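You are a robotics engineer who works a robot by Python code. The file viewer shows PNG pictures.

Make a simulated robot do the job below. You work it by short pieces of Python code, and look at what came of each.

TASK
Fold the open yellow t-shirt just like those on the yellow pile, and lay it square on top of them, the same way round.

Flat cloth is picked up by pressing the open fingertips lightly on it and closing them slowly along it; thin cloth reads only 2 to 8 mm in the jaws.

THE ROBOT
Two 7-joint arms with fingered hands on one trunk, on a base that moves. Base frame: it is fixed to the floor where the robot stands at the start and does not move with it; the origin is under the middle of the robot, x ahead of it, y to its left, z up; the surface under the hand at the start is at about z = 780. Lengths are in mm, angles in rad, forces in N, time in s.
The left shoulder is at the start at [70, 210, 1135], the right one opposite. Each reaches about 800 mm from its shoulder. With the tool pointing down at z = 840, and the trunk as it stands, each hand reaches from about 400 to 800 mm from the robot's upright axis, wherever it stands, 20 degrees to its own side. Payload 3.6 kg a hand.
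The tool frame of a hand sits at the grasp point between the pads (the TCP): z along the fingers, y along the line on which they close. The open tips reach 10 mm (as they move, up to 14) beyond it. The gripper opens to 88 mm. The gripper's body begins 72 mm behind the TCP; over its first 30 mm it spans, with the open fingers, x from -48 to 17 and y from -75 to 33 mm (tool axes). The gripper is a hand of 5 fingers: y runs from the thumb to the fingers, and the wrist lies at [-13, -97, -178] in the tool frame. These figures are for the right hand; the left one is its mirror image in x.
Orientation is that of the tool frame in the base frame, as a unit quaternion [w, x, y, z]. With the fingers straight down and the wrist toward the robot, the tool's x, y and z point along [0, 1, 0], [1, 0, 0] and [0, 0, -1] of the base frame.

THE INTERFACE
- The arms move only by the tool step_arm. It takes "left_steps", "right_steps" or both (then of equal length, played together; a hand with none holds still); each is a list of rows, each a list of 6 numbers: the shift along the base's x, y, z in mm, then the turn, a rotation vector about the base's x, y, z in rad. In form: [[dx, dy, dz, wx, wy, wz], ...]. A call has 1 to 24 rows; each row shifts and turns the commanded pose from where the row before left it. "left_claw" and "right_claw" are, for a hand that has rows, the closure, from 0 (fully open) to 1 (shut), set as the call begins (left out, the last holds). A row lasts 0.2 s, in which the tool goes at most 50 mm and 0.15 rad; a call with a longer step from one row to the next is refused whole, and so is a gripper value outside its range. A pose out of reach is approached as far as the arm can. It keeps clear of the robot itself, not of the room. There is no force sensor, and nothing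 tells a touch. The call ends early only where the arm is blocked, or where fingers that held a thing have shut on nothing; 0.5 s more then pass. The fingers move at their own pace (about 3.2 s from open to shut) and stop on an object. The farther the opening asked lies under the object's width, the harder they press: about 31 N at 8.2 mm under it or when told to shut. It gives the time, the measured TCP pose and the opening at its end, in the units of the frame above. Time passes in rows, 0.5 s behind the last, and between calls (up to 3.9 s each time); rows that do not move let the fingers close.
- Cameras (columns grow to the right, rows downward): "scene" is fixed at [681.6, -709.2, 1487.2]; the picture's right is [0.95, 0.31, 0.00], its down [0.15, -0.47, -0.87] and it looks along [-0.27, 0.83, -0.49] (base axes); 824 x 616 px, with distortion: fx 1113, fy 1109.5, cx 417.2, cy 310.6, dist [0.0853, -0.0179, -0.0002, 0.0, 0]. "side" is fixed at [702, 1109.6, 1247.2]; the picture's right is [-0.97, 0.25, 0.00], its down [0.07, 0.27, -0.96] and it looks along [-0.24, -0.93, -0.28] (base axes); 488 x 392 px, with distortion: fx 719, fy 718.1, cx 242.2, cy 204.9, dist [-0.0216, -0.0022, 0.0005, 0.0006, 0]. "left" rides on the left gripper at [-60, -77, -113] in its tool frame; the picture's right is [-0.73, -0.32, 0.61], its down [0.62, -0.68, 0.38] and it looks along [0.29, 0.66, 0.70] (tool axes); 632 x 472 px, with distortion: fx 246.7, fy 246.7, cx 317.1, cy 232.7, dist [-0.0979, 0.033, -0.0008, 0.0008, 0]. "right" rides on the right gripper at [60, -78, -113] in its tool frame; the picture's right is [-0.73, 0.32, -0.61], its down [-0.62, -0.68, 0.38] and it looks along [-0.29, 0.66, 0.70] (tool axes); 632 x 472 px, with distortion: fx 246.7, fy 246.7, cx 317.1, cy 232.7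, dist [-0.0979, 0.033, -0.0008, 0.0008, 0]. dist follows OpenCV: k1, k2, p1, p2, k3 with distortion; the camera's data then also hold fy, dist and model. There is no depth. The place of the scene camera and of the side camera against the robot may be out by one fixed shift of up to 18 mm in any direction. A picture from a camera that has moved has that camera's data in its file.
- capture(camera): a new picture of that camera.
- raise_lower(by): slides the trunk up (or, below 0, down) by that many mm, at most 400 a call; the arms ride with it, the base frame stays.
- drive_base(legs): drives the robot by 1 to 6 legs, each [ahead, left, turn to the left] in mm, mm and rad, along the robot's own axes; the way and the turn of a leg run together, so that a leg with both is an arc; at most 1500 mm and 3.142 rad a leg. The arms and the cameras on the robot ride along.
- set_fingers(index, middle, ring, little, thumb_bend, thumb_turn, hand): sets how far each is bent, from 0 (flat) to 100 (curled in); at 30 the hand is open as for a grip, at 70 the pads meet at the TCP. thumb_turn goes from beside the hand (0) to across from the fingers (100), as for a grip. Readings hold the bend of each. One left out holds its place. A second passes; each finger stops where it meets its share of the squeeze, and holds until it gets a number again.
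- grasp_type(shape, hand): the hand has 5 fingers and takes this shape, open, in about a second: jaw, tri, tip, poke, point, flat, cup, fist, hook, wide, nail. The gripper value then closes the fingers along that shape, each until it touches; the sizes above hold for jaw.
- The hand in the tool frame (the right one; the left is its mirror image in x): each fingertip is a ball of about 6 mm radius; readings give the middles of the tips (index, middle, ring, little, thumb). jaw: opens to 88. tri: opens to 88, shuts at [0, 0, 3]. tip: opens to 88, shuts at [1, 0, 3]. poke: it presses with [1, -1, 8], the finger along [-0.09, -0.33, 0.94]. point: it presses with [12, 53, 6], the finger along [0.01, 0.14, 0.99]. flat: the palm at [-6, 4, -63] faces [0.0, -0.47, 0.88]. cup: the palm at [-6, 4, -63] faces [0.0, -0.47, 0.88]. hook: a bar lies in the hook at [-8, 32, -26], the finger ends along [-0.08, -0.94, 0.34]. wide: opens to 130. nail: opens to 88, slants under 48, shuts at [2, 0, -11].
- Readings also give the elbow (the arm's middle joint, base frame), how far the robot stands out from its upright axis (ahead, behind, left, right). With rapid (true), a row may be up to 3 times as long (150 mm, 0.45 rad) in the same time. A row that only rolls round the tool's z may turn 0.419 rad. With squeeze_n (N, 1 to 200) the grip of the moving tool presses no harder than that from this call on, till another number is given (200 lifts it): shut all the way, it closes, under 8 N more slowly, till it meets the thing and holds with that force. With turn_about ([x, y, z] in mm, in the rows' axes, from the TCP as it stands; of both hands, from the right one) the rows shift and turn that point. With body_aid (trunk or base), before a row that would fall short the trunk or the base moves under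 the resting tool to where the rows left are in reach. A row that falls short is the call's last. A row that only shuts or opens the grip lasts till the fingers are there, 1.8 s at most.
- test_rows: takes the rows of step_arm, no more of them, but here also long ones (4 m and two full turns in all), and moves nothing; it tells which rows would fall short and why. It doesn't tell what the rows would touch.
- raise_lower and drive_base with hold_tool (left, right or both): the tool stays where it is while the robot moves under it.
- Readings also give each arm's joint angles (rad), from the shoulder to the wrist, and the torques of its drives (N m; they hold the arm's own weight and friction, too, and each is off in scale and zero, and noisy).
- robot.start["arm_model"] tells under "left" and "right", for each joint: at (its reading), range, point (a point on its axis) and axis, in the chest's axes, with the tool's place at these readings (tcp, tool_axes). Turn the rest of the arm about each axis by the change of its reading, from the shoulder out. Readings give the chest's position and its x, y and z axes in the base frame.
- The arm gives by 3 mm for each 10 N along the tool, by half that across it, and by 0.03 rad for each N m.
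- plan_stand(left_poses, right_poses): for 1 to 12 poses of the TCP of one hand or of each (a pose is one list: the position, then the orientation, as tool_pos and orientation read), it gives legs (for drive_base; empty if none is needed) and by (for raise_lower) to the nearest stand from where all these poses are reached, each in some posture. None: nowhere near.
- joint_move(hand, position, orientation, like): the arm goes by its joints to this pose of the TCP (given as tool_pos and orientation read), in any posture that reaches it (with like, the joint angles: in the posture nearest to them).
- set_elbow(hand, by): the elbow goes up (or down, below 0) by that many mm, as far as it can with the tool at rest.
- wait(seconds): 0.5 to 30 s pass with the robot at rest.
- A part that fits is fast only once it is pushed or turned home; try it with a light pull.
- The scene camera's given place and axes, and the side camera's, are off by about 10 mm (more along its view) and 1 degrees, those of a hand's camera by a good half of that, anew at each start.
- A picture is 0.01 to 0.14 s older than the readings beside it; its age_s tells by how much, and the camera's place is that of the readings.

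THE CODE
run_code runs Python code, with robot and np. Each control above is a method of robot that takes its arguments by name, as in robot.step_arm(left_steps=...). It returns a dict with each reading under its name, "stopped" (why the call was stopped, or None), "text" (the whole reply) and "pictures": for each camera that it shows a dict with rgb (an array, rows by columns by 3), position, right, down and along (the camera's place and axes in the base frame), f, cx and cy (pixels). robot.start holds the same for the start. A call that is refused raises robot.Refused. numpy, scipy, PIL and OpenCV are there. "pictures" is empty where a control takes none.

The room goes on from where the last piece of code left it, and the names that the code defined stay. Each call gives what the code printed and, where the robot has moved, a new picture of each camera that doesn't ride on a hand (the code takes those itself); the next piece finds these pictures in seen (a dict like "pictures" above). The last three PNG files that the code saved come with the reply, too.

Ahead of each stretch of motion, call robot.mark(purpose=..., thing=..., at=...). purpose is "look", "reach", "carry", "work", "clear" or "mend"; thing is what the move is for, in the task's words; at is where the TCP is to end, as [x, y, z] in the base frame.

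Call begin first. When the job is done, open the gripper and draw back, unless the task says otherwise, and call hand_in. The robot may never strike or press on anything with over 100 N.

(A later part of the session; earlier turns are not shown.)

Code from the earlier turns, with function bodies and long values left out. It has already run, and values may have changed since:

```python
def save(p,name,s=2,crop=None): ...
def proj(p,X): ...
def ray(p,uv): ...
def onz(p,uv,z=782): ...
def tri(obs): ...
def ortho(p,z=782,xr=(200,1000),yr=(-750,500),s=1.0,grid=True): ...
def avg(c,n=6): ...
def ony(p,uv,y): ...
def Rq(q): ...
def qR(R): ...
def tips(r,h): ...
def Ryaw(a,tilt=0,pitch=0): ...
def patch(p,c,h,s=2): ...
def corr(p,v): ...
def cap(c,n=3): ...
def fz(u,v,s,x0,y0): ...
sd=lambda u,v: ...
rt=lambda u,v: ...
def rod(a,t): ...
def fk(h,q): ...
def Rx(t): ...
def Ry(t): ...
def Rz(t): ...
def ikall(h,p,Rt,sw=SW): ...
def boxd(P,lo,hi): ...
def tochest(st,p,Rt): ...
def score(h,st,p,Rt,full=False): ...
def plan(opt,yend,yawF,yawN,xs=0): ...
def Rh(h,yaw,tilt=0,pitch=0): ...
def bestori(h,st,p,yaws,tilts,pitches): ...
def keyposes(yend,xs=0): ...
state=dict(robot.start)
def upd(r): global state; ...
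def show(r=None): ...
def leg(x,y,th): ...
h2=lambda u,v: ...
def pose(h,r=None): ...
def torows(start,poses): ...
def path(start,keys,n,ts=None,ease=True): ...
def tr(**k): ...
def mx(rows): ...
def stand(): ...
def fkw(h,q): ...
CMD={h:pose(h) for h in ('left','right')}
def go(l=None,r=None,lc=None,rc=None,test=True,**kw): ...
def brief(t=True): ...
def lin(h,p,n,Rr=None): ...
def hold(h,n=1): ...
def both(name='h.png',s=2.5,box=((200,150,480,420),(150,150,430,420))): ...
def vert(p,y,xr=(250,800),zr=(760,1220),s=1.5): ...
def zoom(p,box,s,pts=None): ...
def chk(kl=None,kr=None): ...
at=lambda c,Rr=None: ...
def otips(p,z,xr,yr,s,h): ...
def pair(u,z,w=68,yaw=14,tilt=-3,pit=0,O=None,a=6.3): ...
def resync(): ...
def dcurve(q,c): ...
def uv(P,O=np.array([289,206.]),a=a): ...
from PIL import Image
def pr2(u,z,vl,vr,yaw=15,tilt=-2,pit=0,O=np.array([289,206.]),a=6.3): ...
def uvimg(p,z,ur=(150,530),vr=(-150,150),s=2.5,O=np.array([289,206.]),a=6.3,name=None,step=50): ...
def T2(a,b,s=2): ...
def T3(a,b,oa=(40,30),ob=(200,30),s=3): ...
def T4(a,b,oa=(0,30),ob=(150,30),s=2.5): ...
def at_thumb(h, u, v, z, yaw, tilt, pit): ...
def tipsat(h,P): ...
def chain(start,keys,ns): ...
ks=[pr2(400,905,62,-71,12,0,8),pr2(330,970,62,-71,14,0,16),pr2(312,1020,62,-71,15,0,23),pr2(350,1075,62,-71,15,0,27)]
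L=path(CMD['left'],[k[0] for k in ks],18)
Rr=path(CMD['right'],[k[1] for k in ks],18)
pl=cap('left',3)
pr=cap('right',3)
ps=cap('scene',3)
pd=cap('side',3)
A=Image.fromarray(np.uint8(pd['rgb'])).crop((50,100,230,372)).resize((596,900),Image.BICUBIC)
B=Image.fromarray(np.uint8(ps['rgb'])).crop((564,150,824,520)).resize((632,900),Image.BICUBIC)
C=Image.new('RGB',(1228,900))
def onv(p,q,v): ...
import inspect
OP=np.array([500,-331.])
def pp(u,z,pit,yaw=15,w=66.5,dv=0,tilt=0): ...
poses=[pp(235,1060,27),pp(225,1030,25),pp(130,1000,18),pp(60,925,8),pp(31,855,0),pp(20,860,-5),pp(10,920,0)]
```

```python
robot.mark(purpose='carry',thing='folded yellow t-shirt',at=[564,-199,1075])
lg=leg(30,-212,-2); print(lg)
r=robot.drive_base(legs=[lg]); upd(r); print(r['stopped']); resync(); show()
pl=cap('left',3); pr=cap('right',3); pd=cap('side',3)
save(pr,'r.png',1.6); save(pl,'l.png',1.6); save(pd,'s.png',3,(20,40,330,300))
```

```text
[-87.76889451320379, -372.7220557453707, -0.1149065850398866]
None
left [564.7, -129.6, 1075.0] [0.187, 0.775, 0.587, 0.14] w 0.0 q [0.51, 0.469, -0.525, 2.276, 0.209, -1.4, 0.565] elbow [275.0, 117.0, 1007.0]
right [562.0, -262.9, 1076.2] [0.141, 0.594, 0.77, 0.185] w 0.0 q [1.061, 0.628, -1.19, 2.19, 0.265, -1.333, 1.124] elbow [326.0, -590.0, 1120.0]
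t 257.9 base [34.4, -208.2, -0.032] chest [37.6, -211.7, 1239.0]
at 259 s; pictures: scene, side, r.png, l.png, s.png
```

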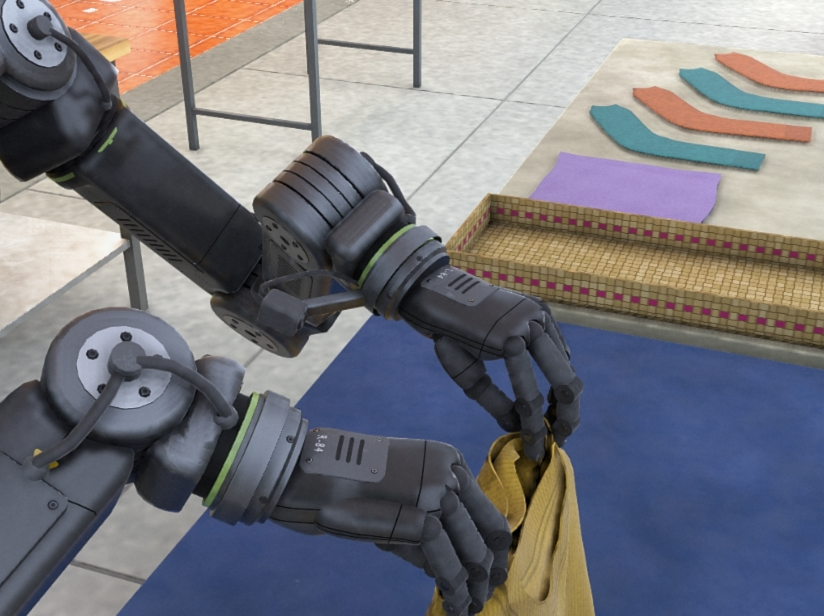

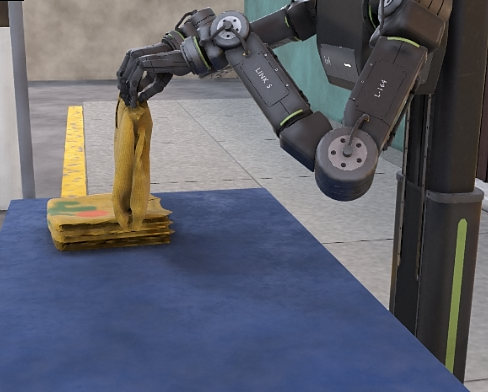

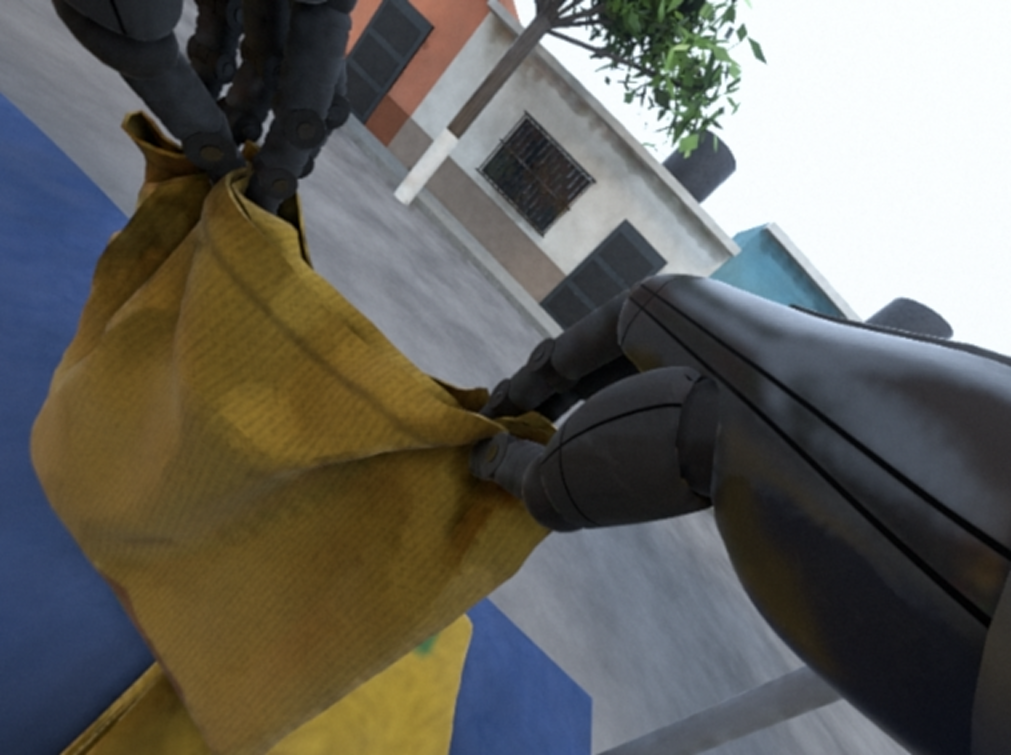

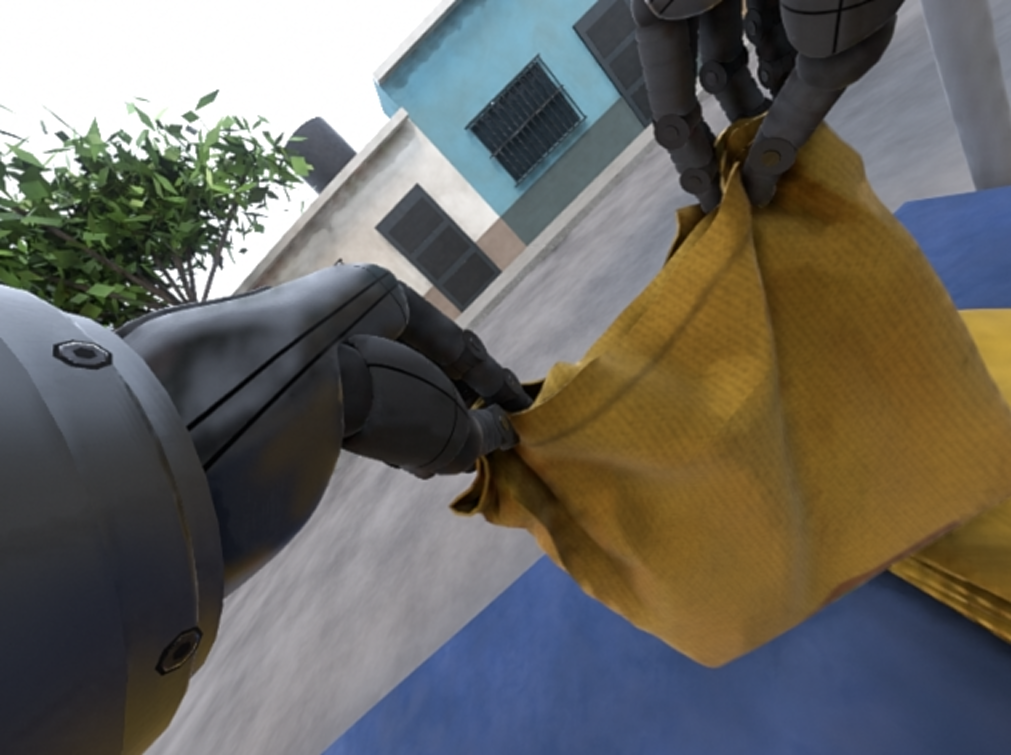

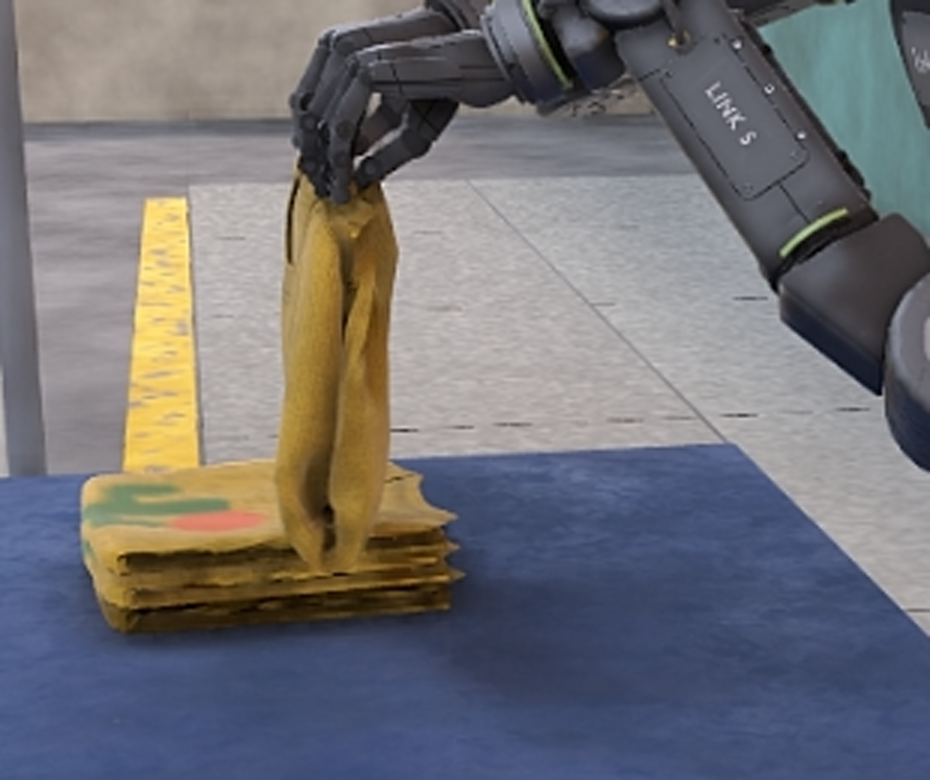

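```python
kw=dict(ur=(-50,290),vr=(-150,150),s=2.4,O=OP,a=3)
Image.fromarray(np.concatenate([uvimg(pl,833,**kw),uvimg(pr,833,**kw)],1)).save('o.png')
robot.mark(purpose='carry',thing='folded yellow t-shirt',at=[722,-319,1066])
ks=[pp(222,1066,24)]
go(l=path(CMD['left'],[k[0] for k in ks],13),r=path(CMD['right'],[k[1] for k in ks],13))
pl=cap('left',1); pr=cap('right',1)
save(pr,'r.png',1.6); save(pl,'l.png',1.6)
```

```text
left [ 718.7 -252.1 1065.9] err [ 0.5  0.9 -0.1] rot [ 0.    -0.002  0.002] w 0.0 tipz [1065.9 1068.5 1066.6 1077.9 1067.2]
    bend [67.0, 62.0, 71.0, 71.0, 73.0, 100.0] tq [12.31, -0.45, 2.24, 3.39, -0.3, 0.75, 0.09]
right [ 723.3 -385.3 1066.6] err [-1.9  0.5  0.6] rot [-0.002  0.006  0.005] w 0.0 tipz [1067.1 1066.6 1066.3 1077.2 1065.3]
    bend [63.0, 67.0, 72.0, 71.0, 74.0, 100.0] tq [15.35, 1.96, 7.06, 2.68, -0.28, 0.64, 0.11]
t 262.6 chest [39.0, -211.8, 1239.8]
at 263 s; pictures: scene, side, o.png, r.png, l.png
```

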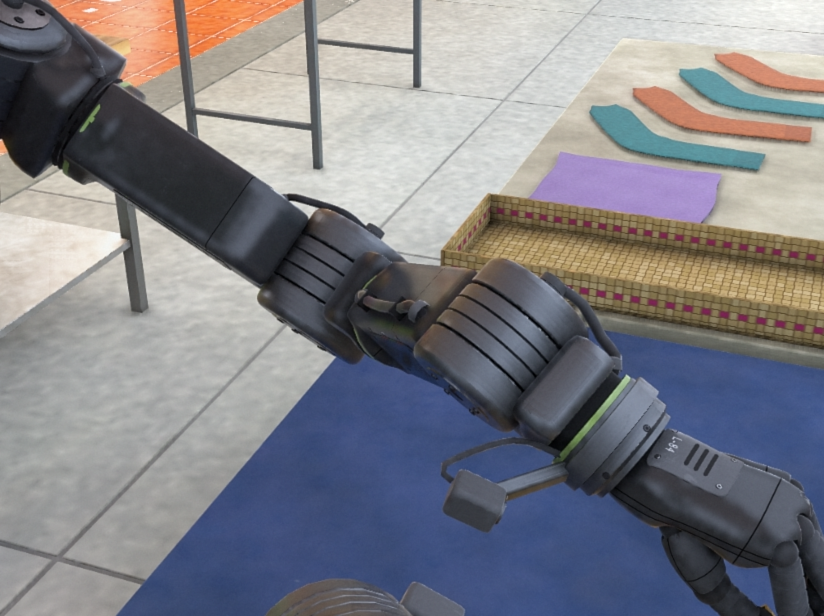

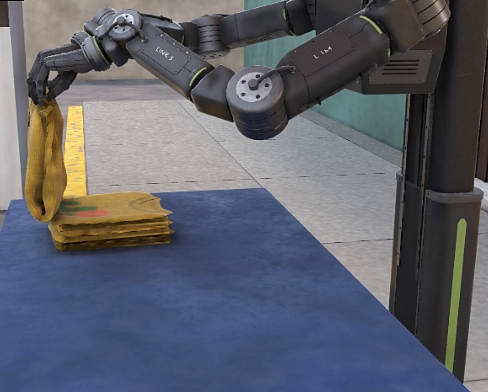

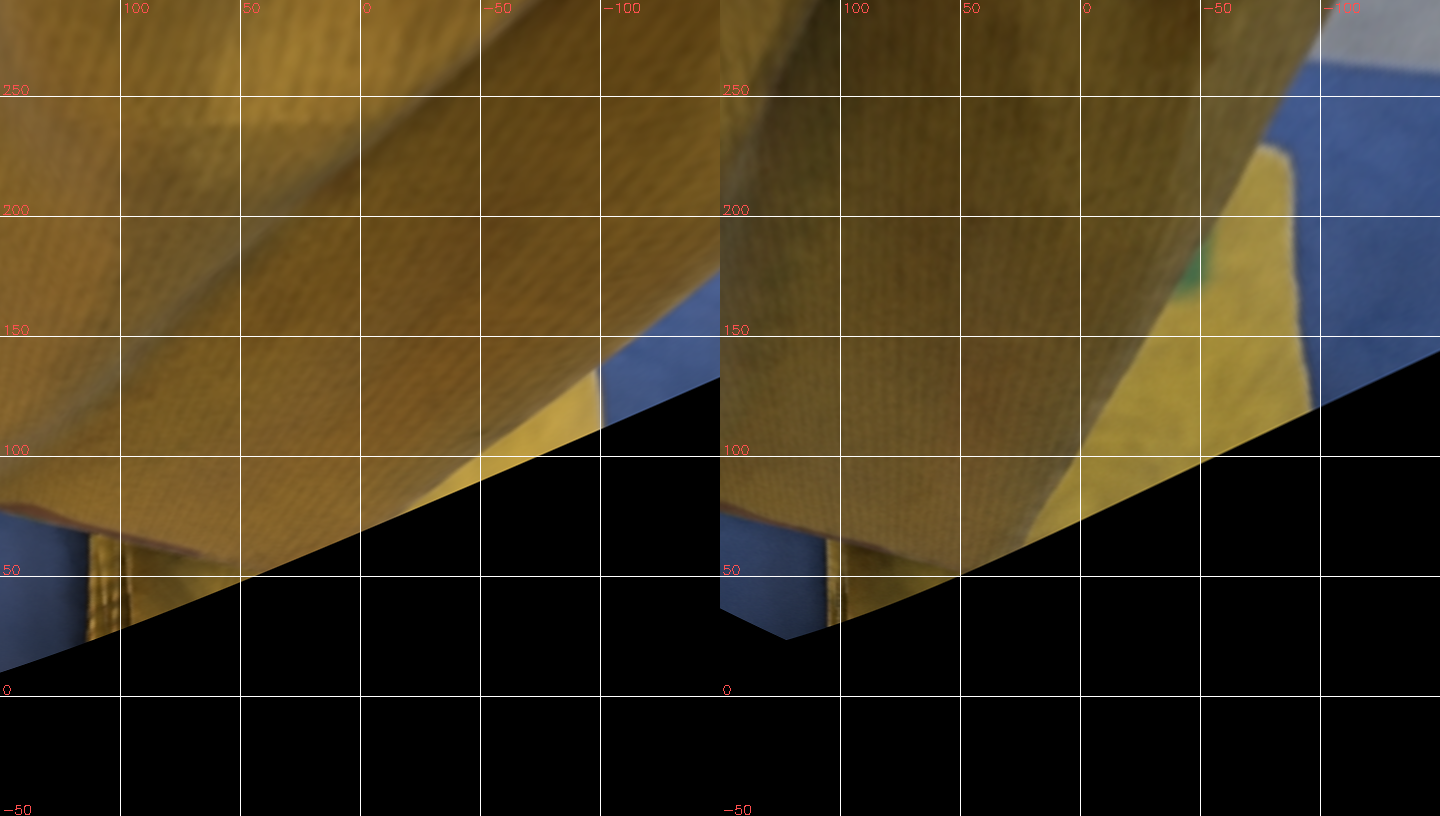

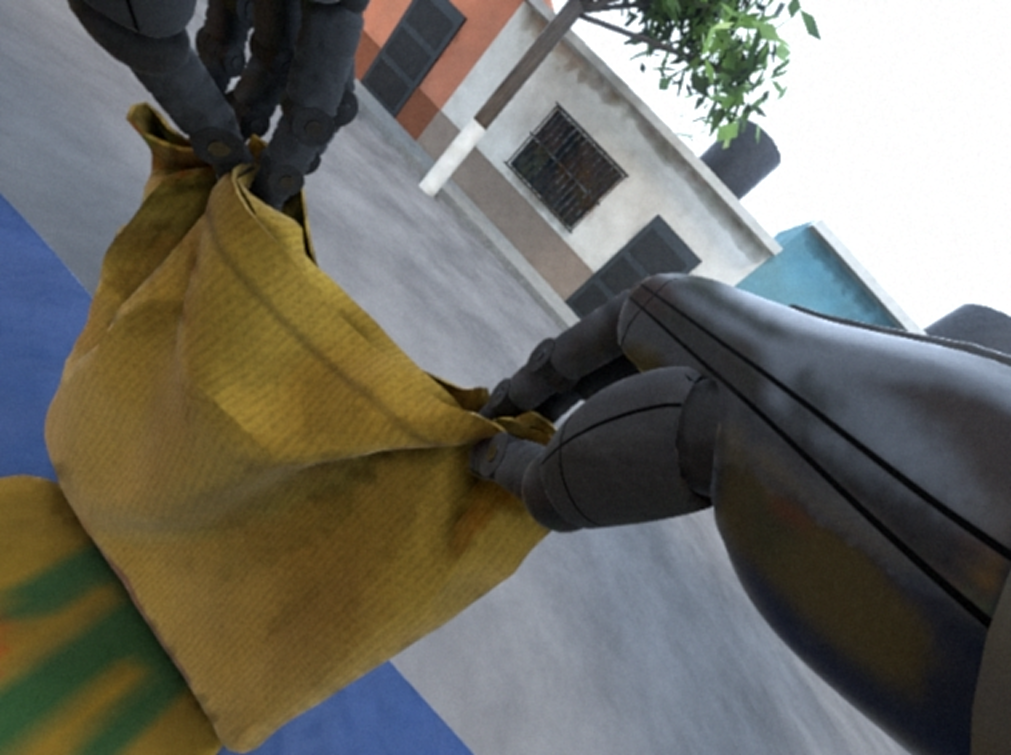

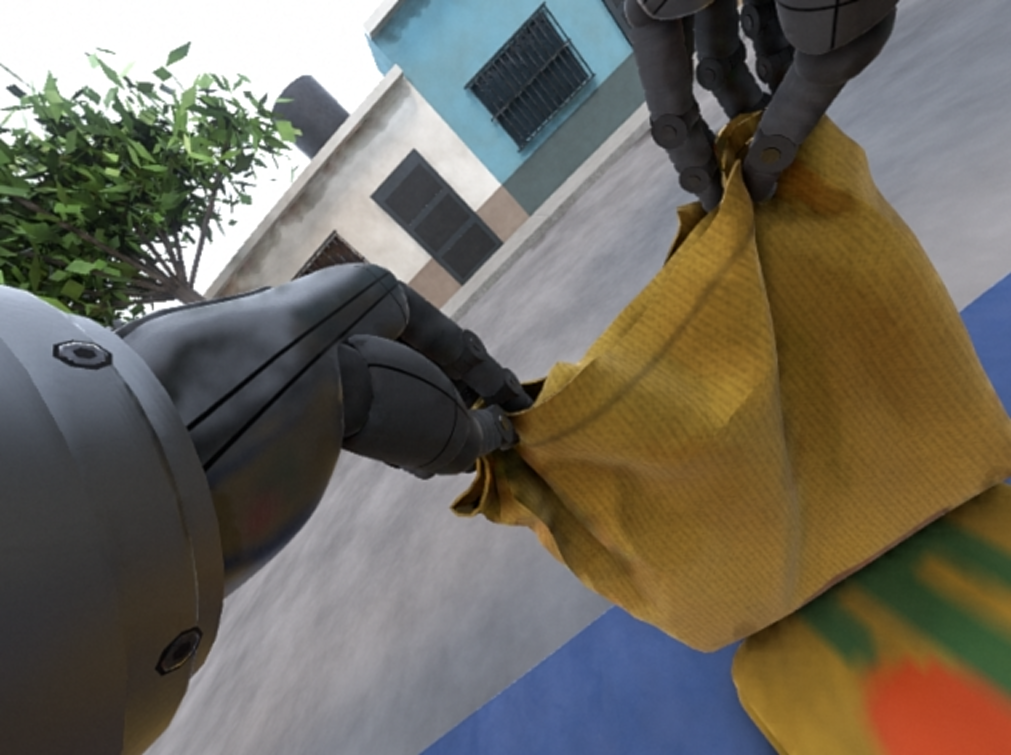

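```python
pl=cap('left',3); pr=cap('right',3); pd=cap('side',3)
kw=dict(ur=(140,300),vr=(-150,150),s=2.4,O=OP,a=3,step=20)
Image.fromarray(np.concatenate([np.concatenate([uvimg(pl,z,**kw),uvimg(pr,z,**kw)],1) for z in (830,855)],0)).save('o.png')
save(pd,'s.png',5,(0,60,200,270))
```

```text
at 263 s; pictures: o.png, s.png
```

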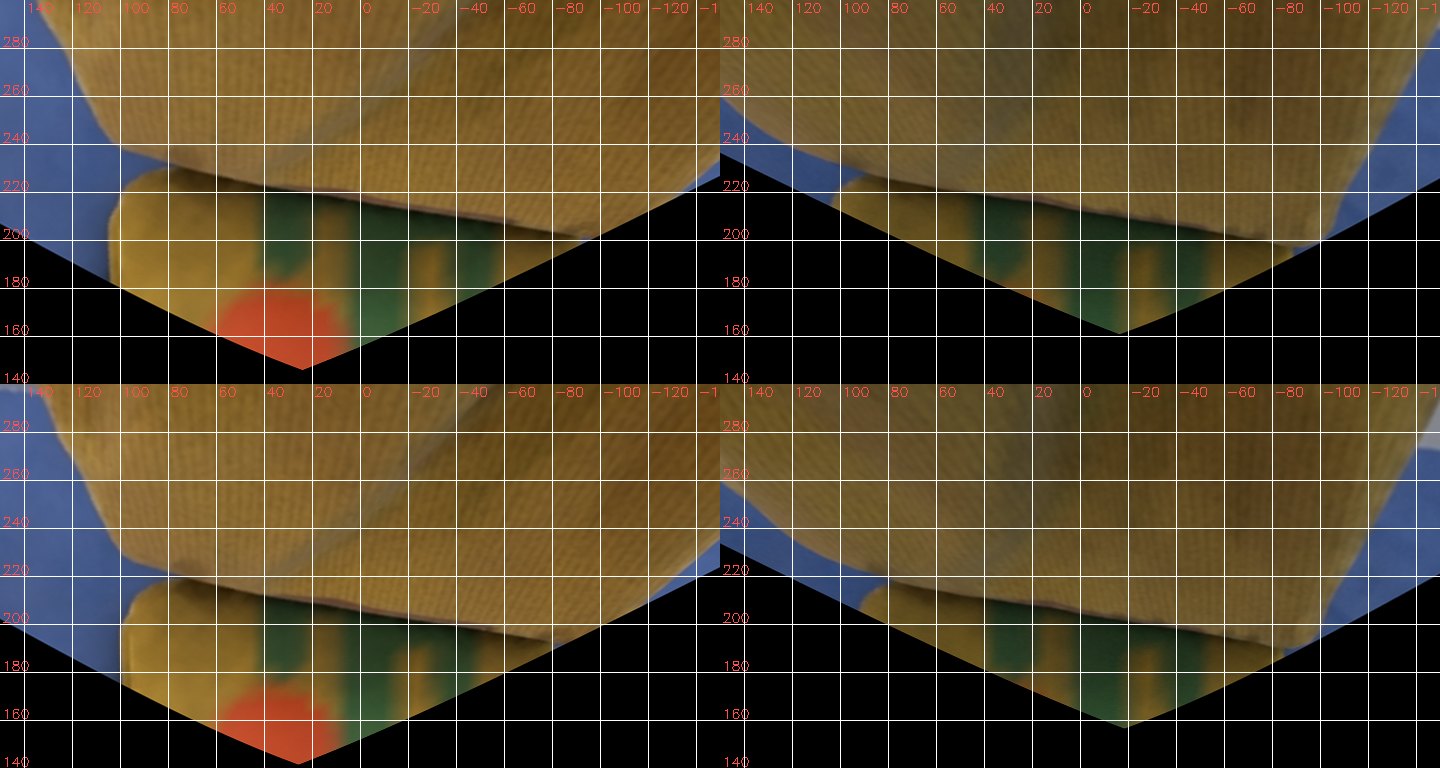

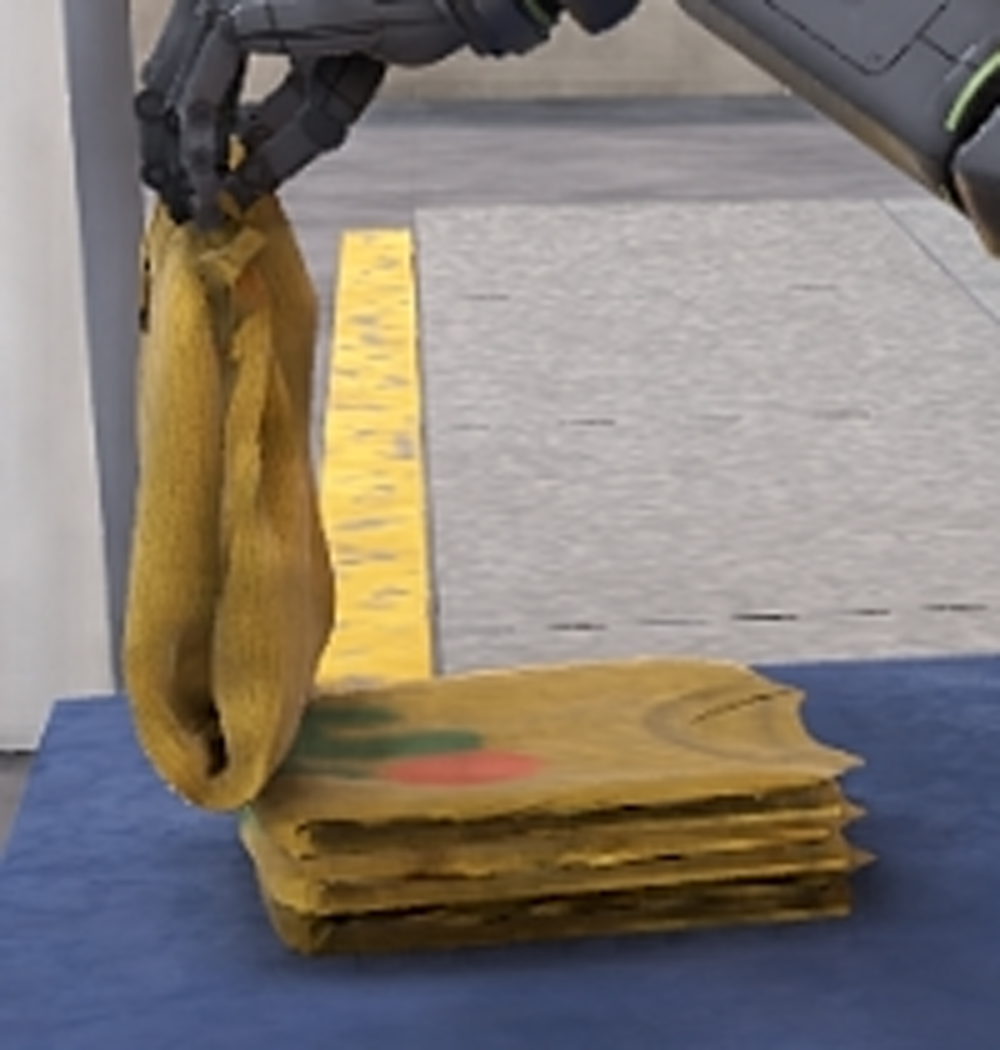

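```python
def pq(u,v,z,pit,a=3,yaw=15,w=66.5,tilt=0):
    # pair of hands centred at pile coordinates (u,v), turned to heading a
    ar=np.radians(3); C=OP+u*np.array([np.cos(ar),np.sin(ar)])+v*np.array([-np.sin(ar),np.cos(ar)])
    return pr2(0,z,w,-w,yaw,tilt,pit,O=C,a=a)
robot.mark(purpose='carry',thing='folded yellow t-shirt',at=[725,-314,1045])
ks=[pq(226,4,1064,24,a=11),pq(226,5,1046,24,a=13)]
go(l=path(CMD['left'],[k[0] for k in ks],8),r=path(CMD['right'],[k[1] for k in ks],8))
pl=cap('left',1); pr=cap('right',1); pl=cap('left',2); pr=cap('right',2); pd=cap('side',2)
kw=dict(ur=(140,300),vr=(-150,150),s=2.4,O=OP,a=3,step=20)
Image.fromarray(np.concatenate([np.concatenate([uvimg(pl,z,**kw),uvimg(pr,z,**kw)],1) for z in (833,)],0)).save('o.png')
save(pd,'s.png',5,(0,60,200,270))
```

```text
left [ 710.2 -248.4 1046.2] err [-0.3  1.   0.2] rot [0.    0.004 0.   ] w 0.0 tipz [1046.1 1048.7 1046.8 1058.1 1047.5]
    bend [67.0, 62.0, 71.0, 71.0, 73.0, 100.0] tq [12.2, -0.86, 2.11, 3.4, -0.4, 0.75, 0.07]
right [ 739.  -378.2 1046.9] err [-1.4  0.8  0.9] rot [ 0.004  0.003 -0.003] w 0.0 tipz [1047.7 1047.  1046.5 1057.3 1045.6]
    bend [63.0, 67.0, 72.0, 71.0, 74.0, 100.0] tq [16.18, 0.06, 6.36, 1.72, 0.02, 0.75, 0.0]
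t 264.7 chest [39.0, -211.9, 1239.8]
at 265 s; pictures: scene, side, o.png, s.png
```

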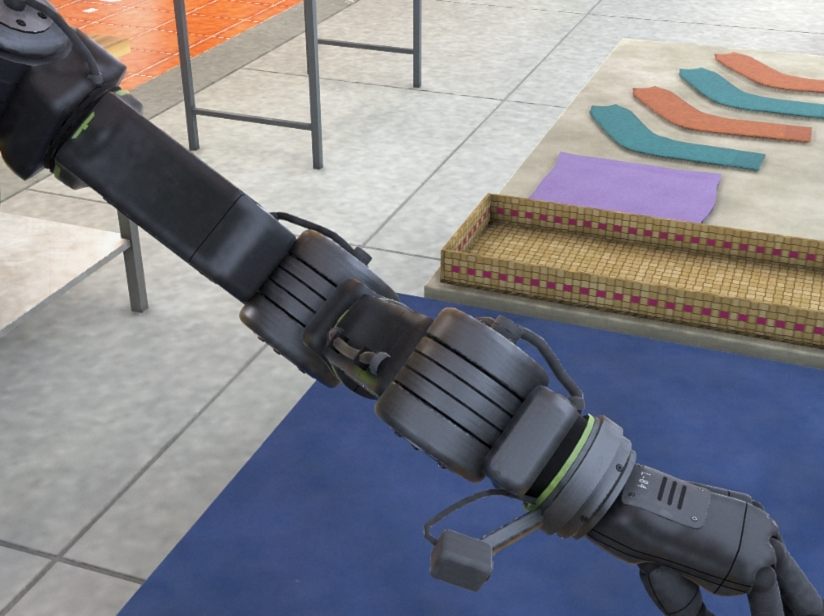

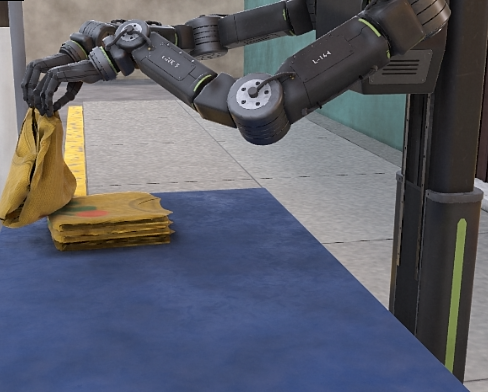

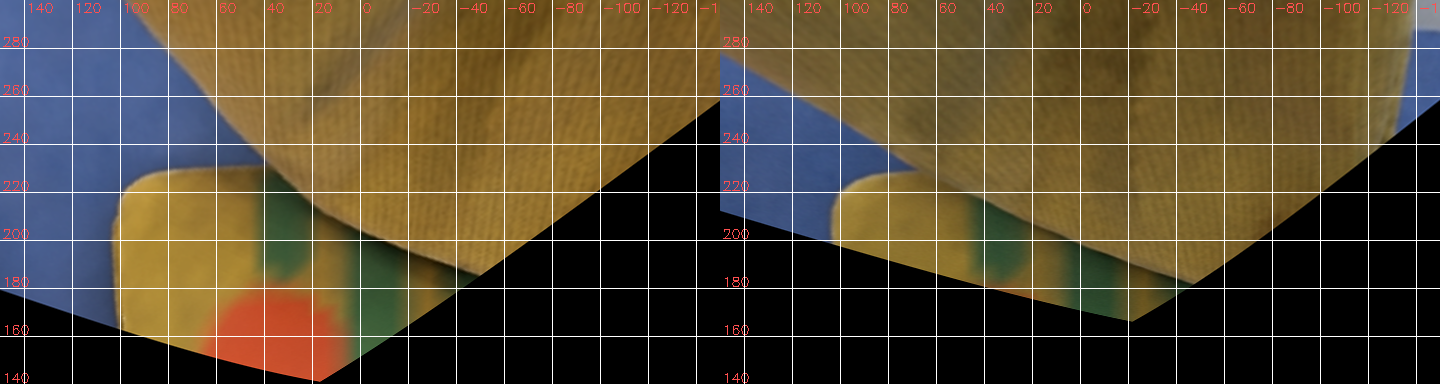

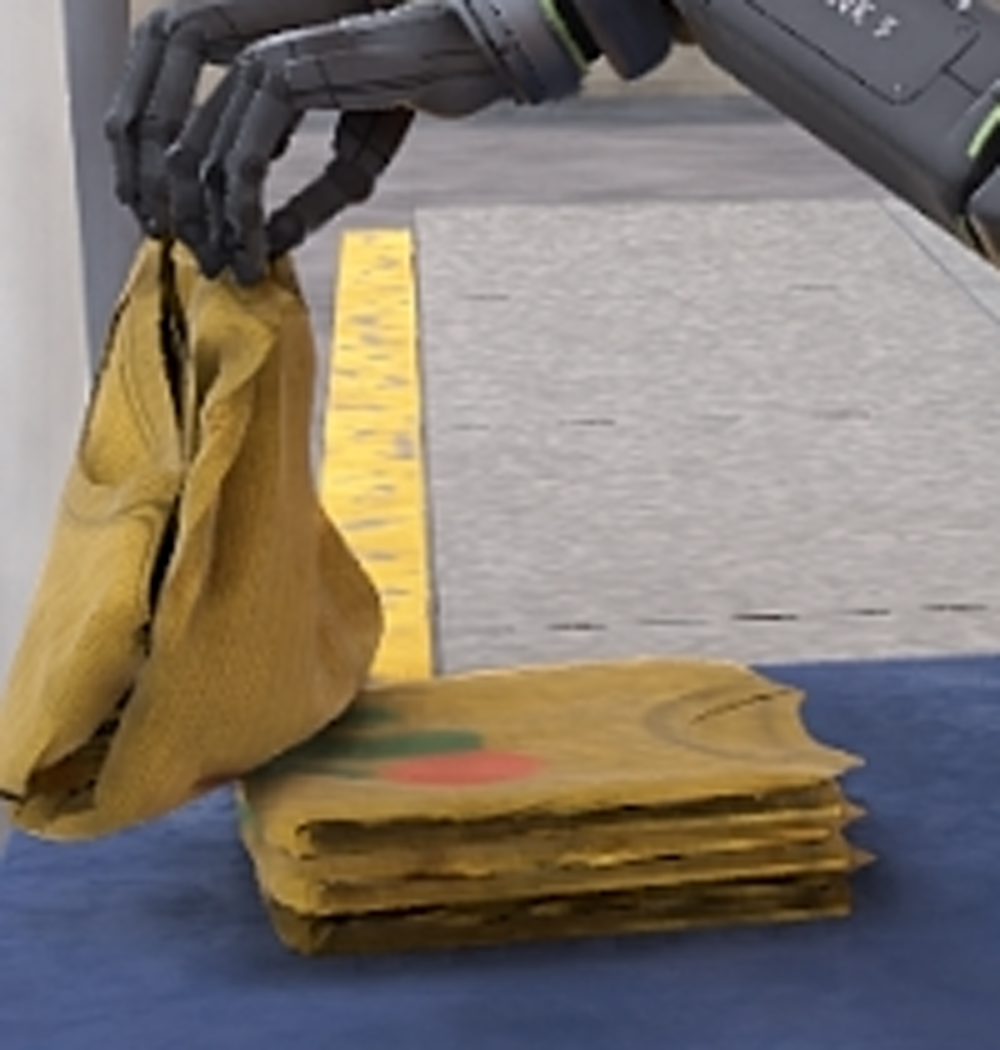

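```python
pl=cap('left',1); pr=cap('right',1); pd=cap('side',3)
save(pr,'r.png',2); save(pl,'l.png',2); save(pd,'s.png',6,(0,60,150,250))
print(state['left_fingertips'],state['right_fingertips'])
```

```text
[[-6.0, 7.5, 3.4], [8.9, 14.4, 3.6], [23.4, 2.9, 0.6], [36.6, 4.4, -11.1], [2.3, 2.7, -0.2]] [[5.5, 12.4, 4.7], [-5.2, 8.1, 3.5], [-23.5, -0.2, 0.2], [-35.6, 2.8, -10.3], [3.1, -0.5, 1.2]]
at 265 s; pictures: r.png, l.png, s.png
```

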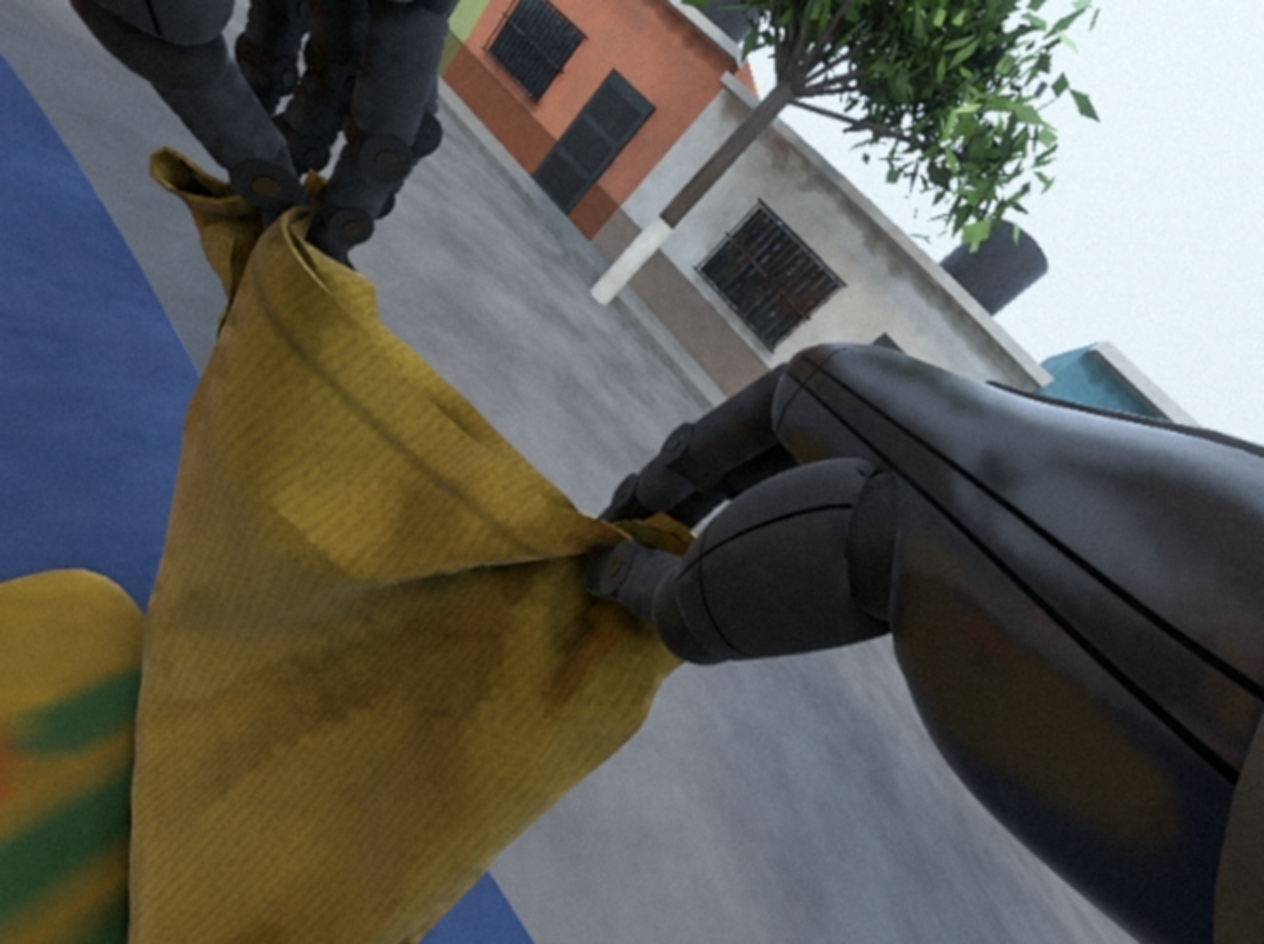

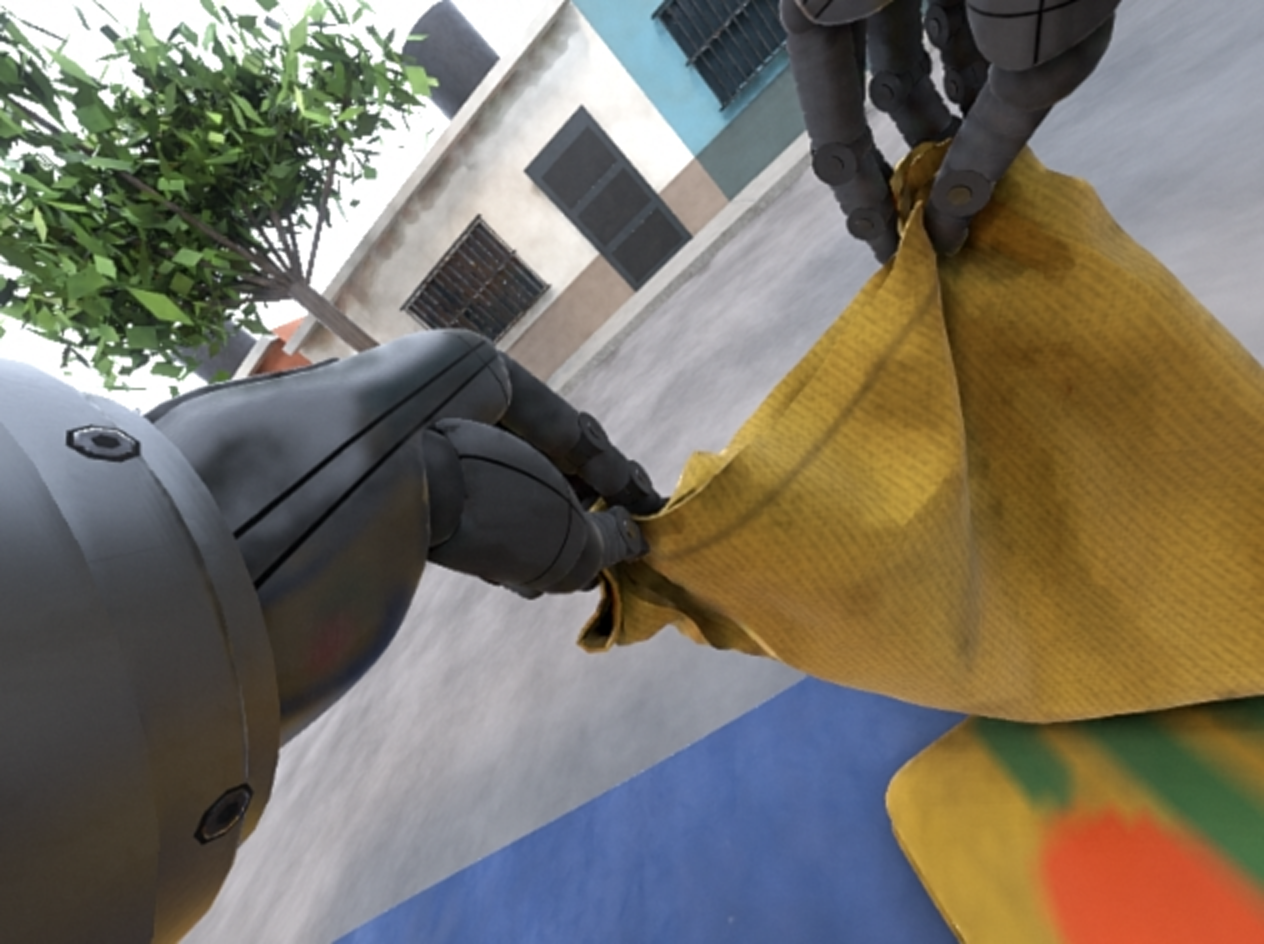

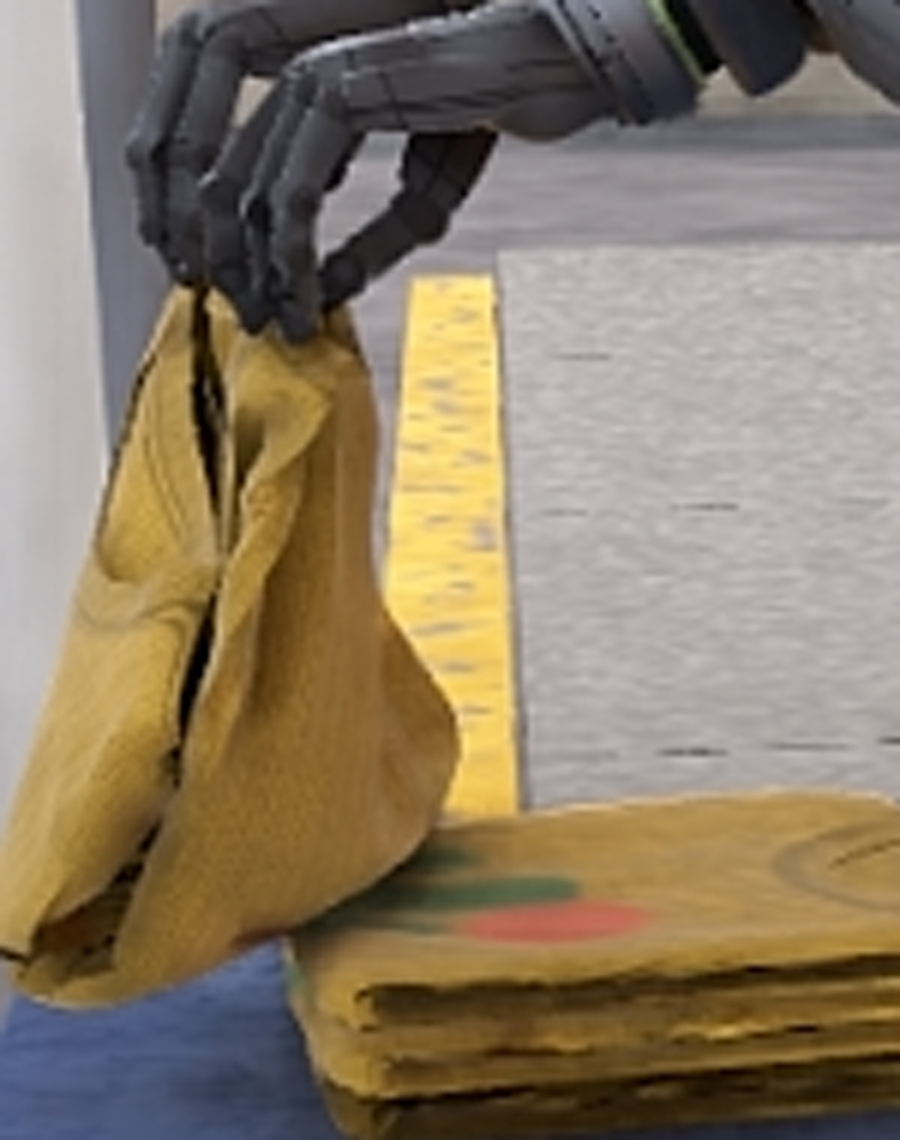

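```python
robot.mark(purpose='mend',thing='folded yellow t-shirt',at=[480,-65,806])
k1=[pq(245,60,1075,24,a=13),pq(272,180,1062,24,a=13),pq(275,258,1020,23,a=13)]
k2=[pq(215,263,975,20,a=10),pq(120,265,915,14,a=6),pq(40,266,850,9,a=3),pq(-5,266,808,5,a=3)]
L=path(CMD['left'],[k[0] for k in k1+k2],24); Rr=path(CMD['right'],[k[1] for k in k1+k2],24)
print(max(np.linalg.norm(a[0]-b[0]) for a,b in zip(L[:-1],L[1:])), L[-1][0],Rr[-1][0])
L1=path(CMD['left'],[k[0] for k in k1],12); R1=path(CMD['right'],[k[1] for k in k1],12)
L2=path(k1[-1][0],[k[0] for k in k2],12); R2=path(k1[-1][1],[k[1] for k in k2],12)
print([round(float(np.linalg.norm(a[0]-b[0]))) for a,b in zip((L1+L2)[:-1],(L1+L2)[1:])])
go(l=L1+L2,r=R1+R2)
pl=cap('left',1); pr=cap('right',1); pd=cap('side',3)
save(pr,'r.png',2); save(pl,'l.png',2); save(pd,'s.png',4,(0,150,260,330))
```

```text
33.70469667264321 [4.77605147e+02 7.82640525e-01 8.08000000e+02] [ 484.56582906 -132.0350876   808.        ]
[20, 27, 26, 28, 29, 28, 27, 27, 28, 19, 10, 11, 23, 34, 34, 34, 34, 34, 34, 34, 34, 23, 11]
left [477.5   2.5 808.6] err [-0.1  1.7  0.6] rot [ 0.    -0.004  0.001] w 0.0 tipz [805.4 806.3 808.3 820.1 809. ]
    bend [68.0, 62.0, 71.0, 71.0, 73.0, 100.0] tq [5.34, 4.46, 2.21, 3.08, -0.21, 0.51, 0.07]
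right [ 482.7 -131.1  809.5] err [-1.9  0.9  1.5] rot [-0.002  0.008  0.001] w 0.0 tipz [805.5 806.6 809.3 820.  808.3]
    bend [63.0, 67.0, 72.0, 71.0, 74.0, 100.0] tq [11.5, -2.09, 4.45, 4.14, -0.23, 0.2, -0.06]
t 270.9 chest [37.3, -209.3, 1238.7]
at 271 s; pictures: scene, side, r.png, l.png, s.png
```

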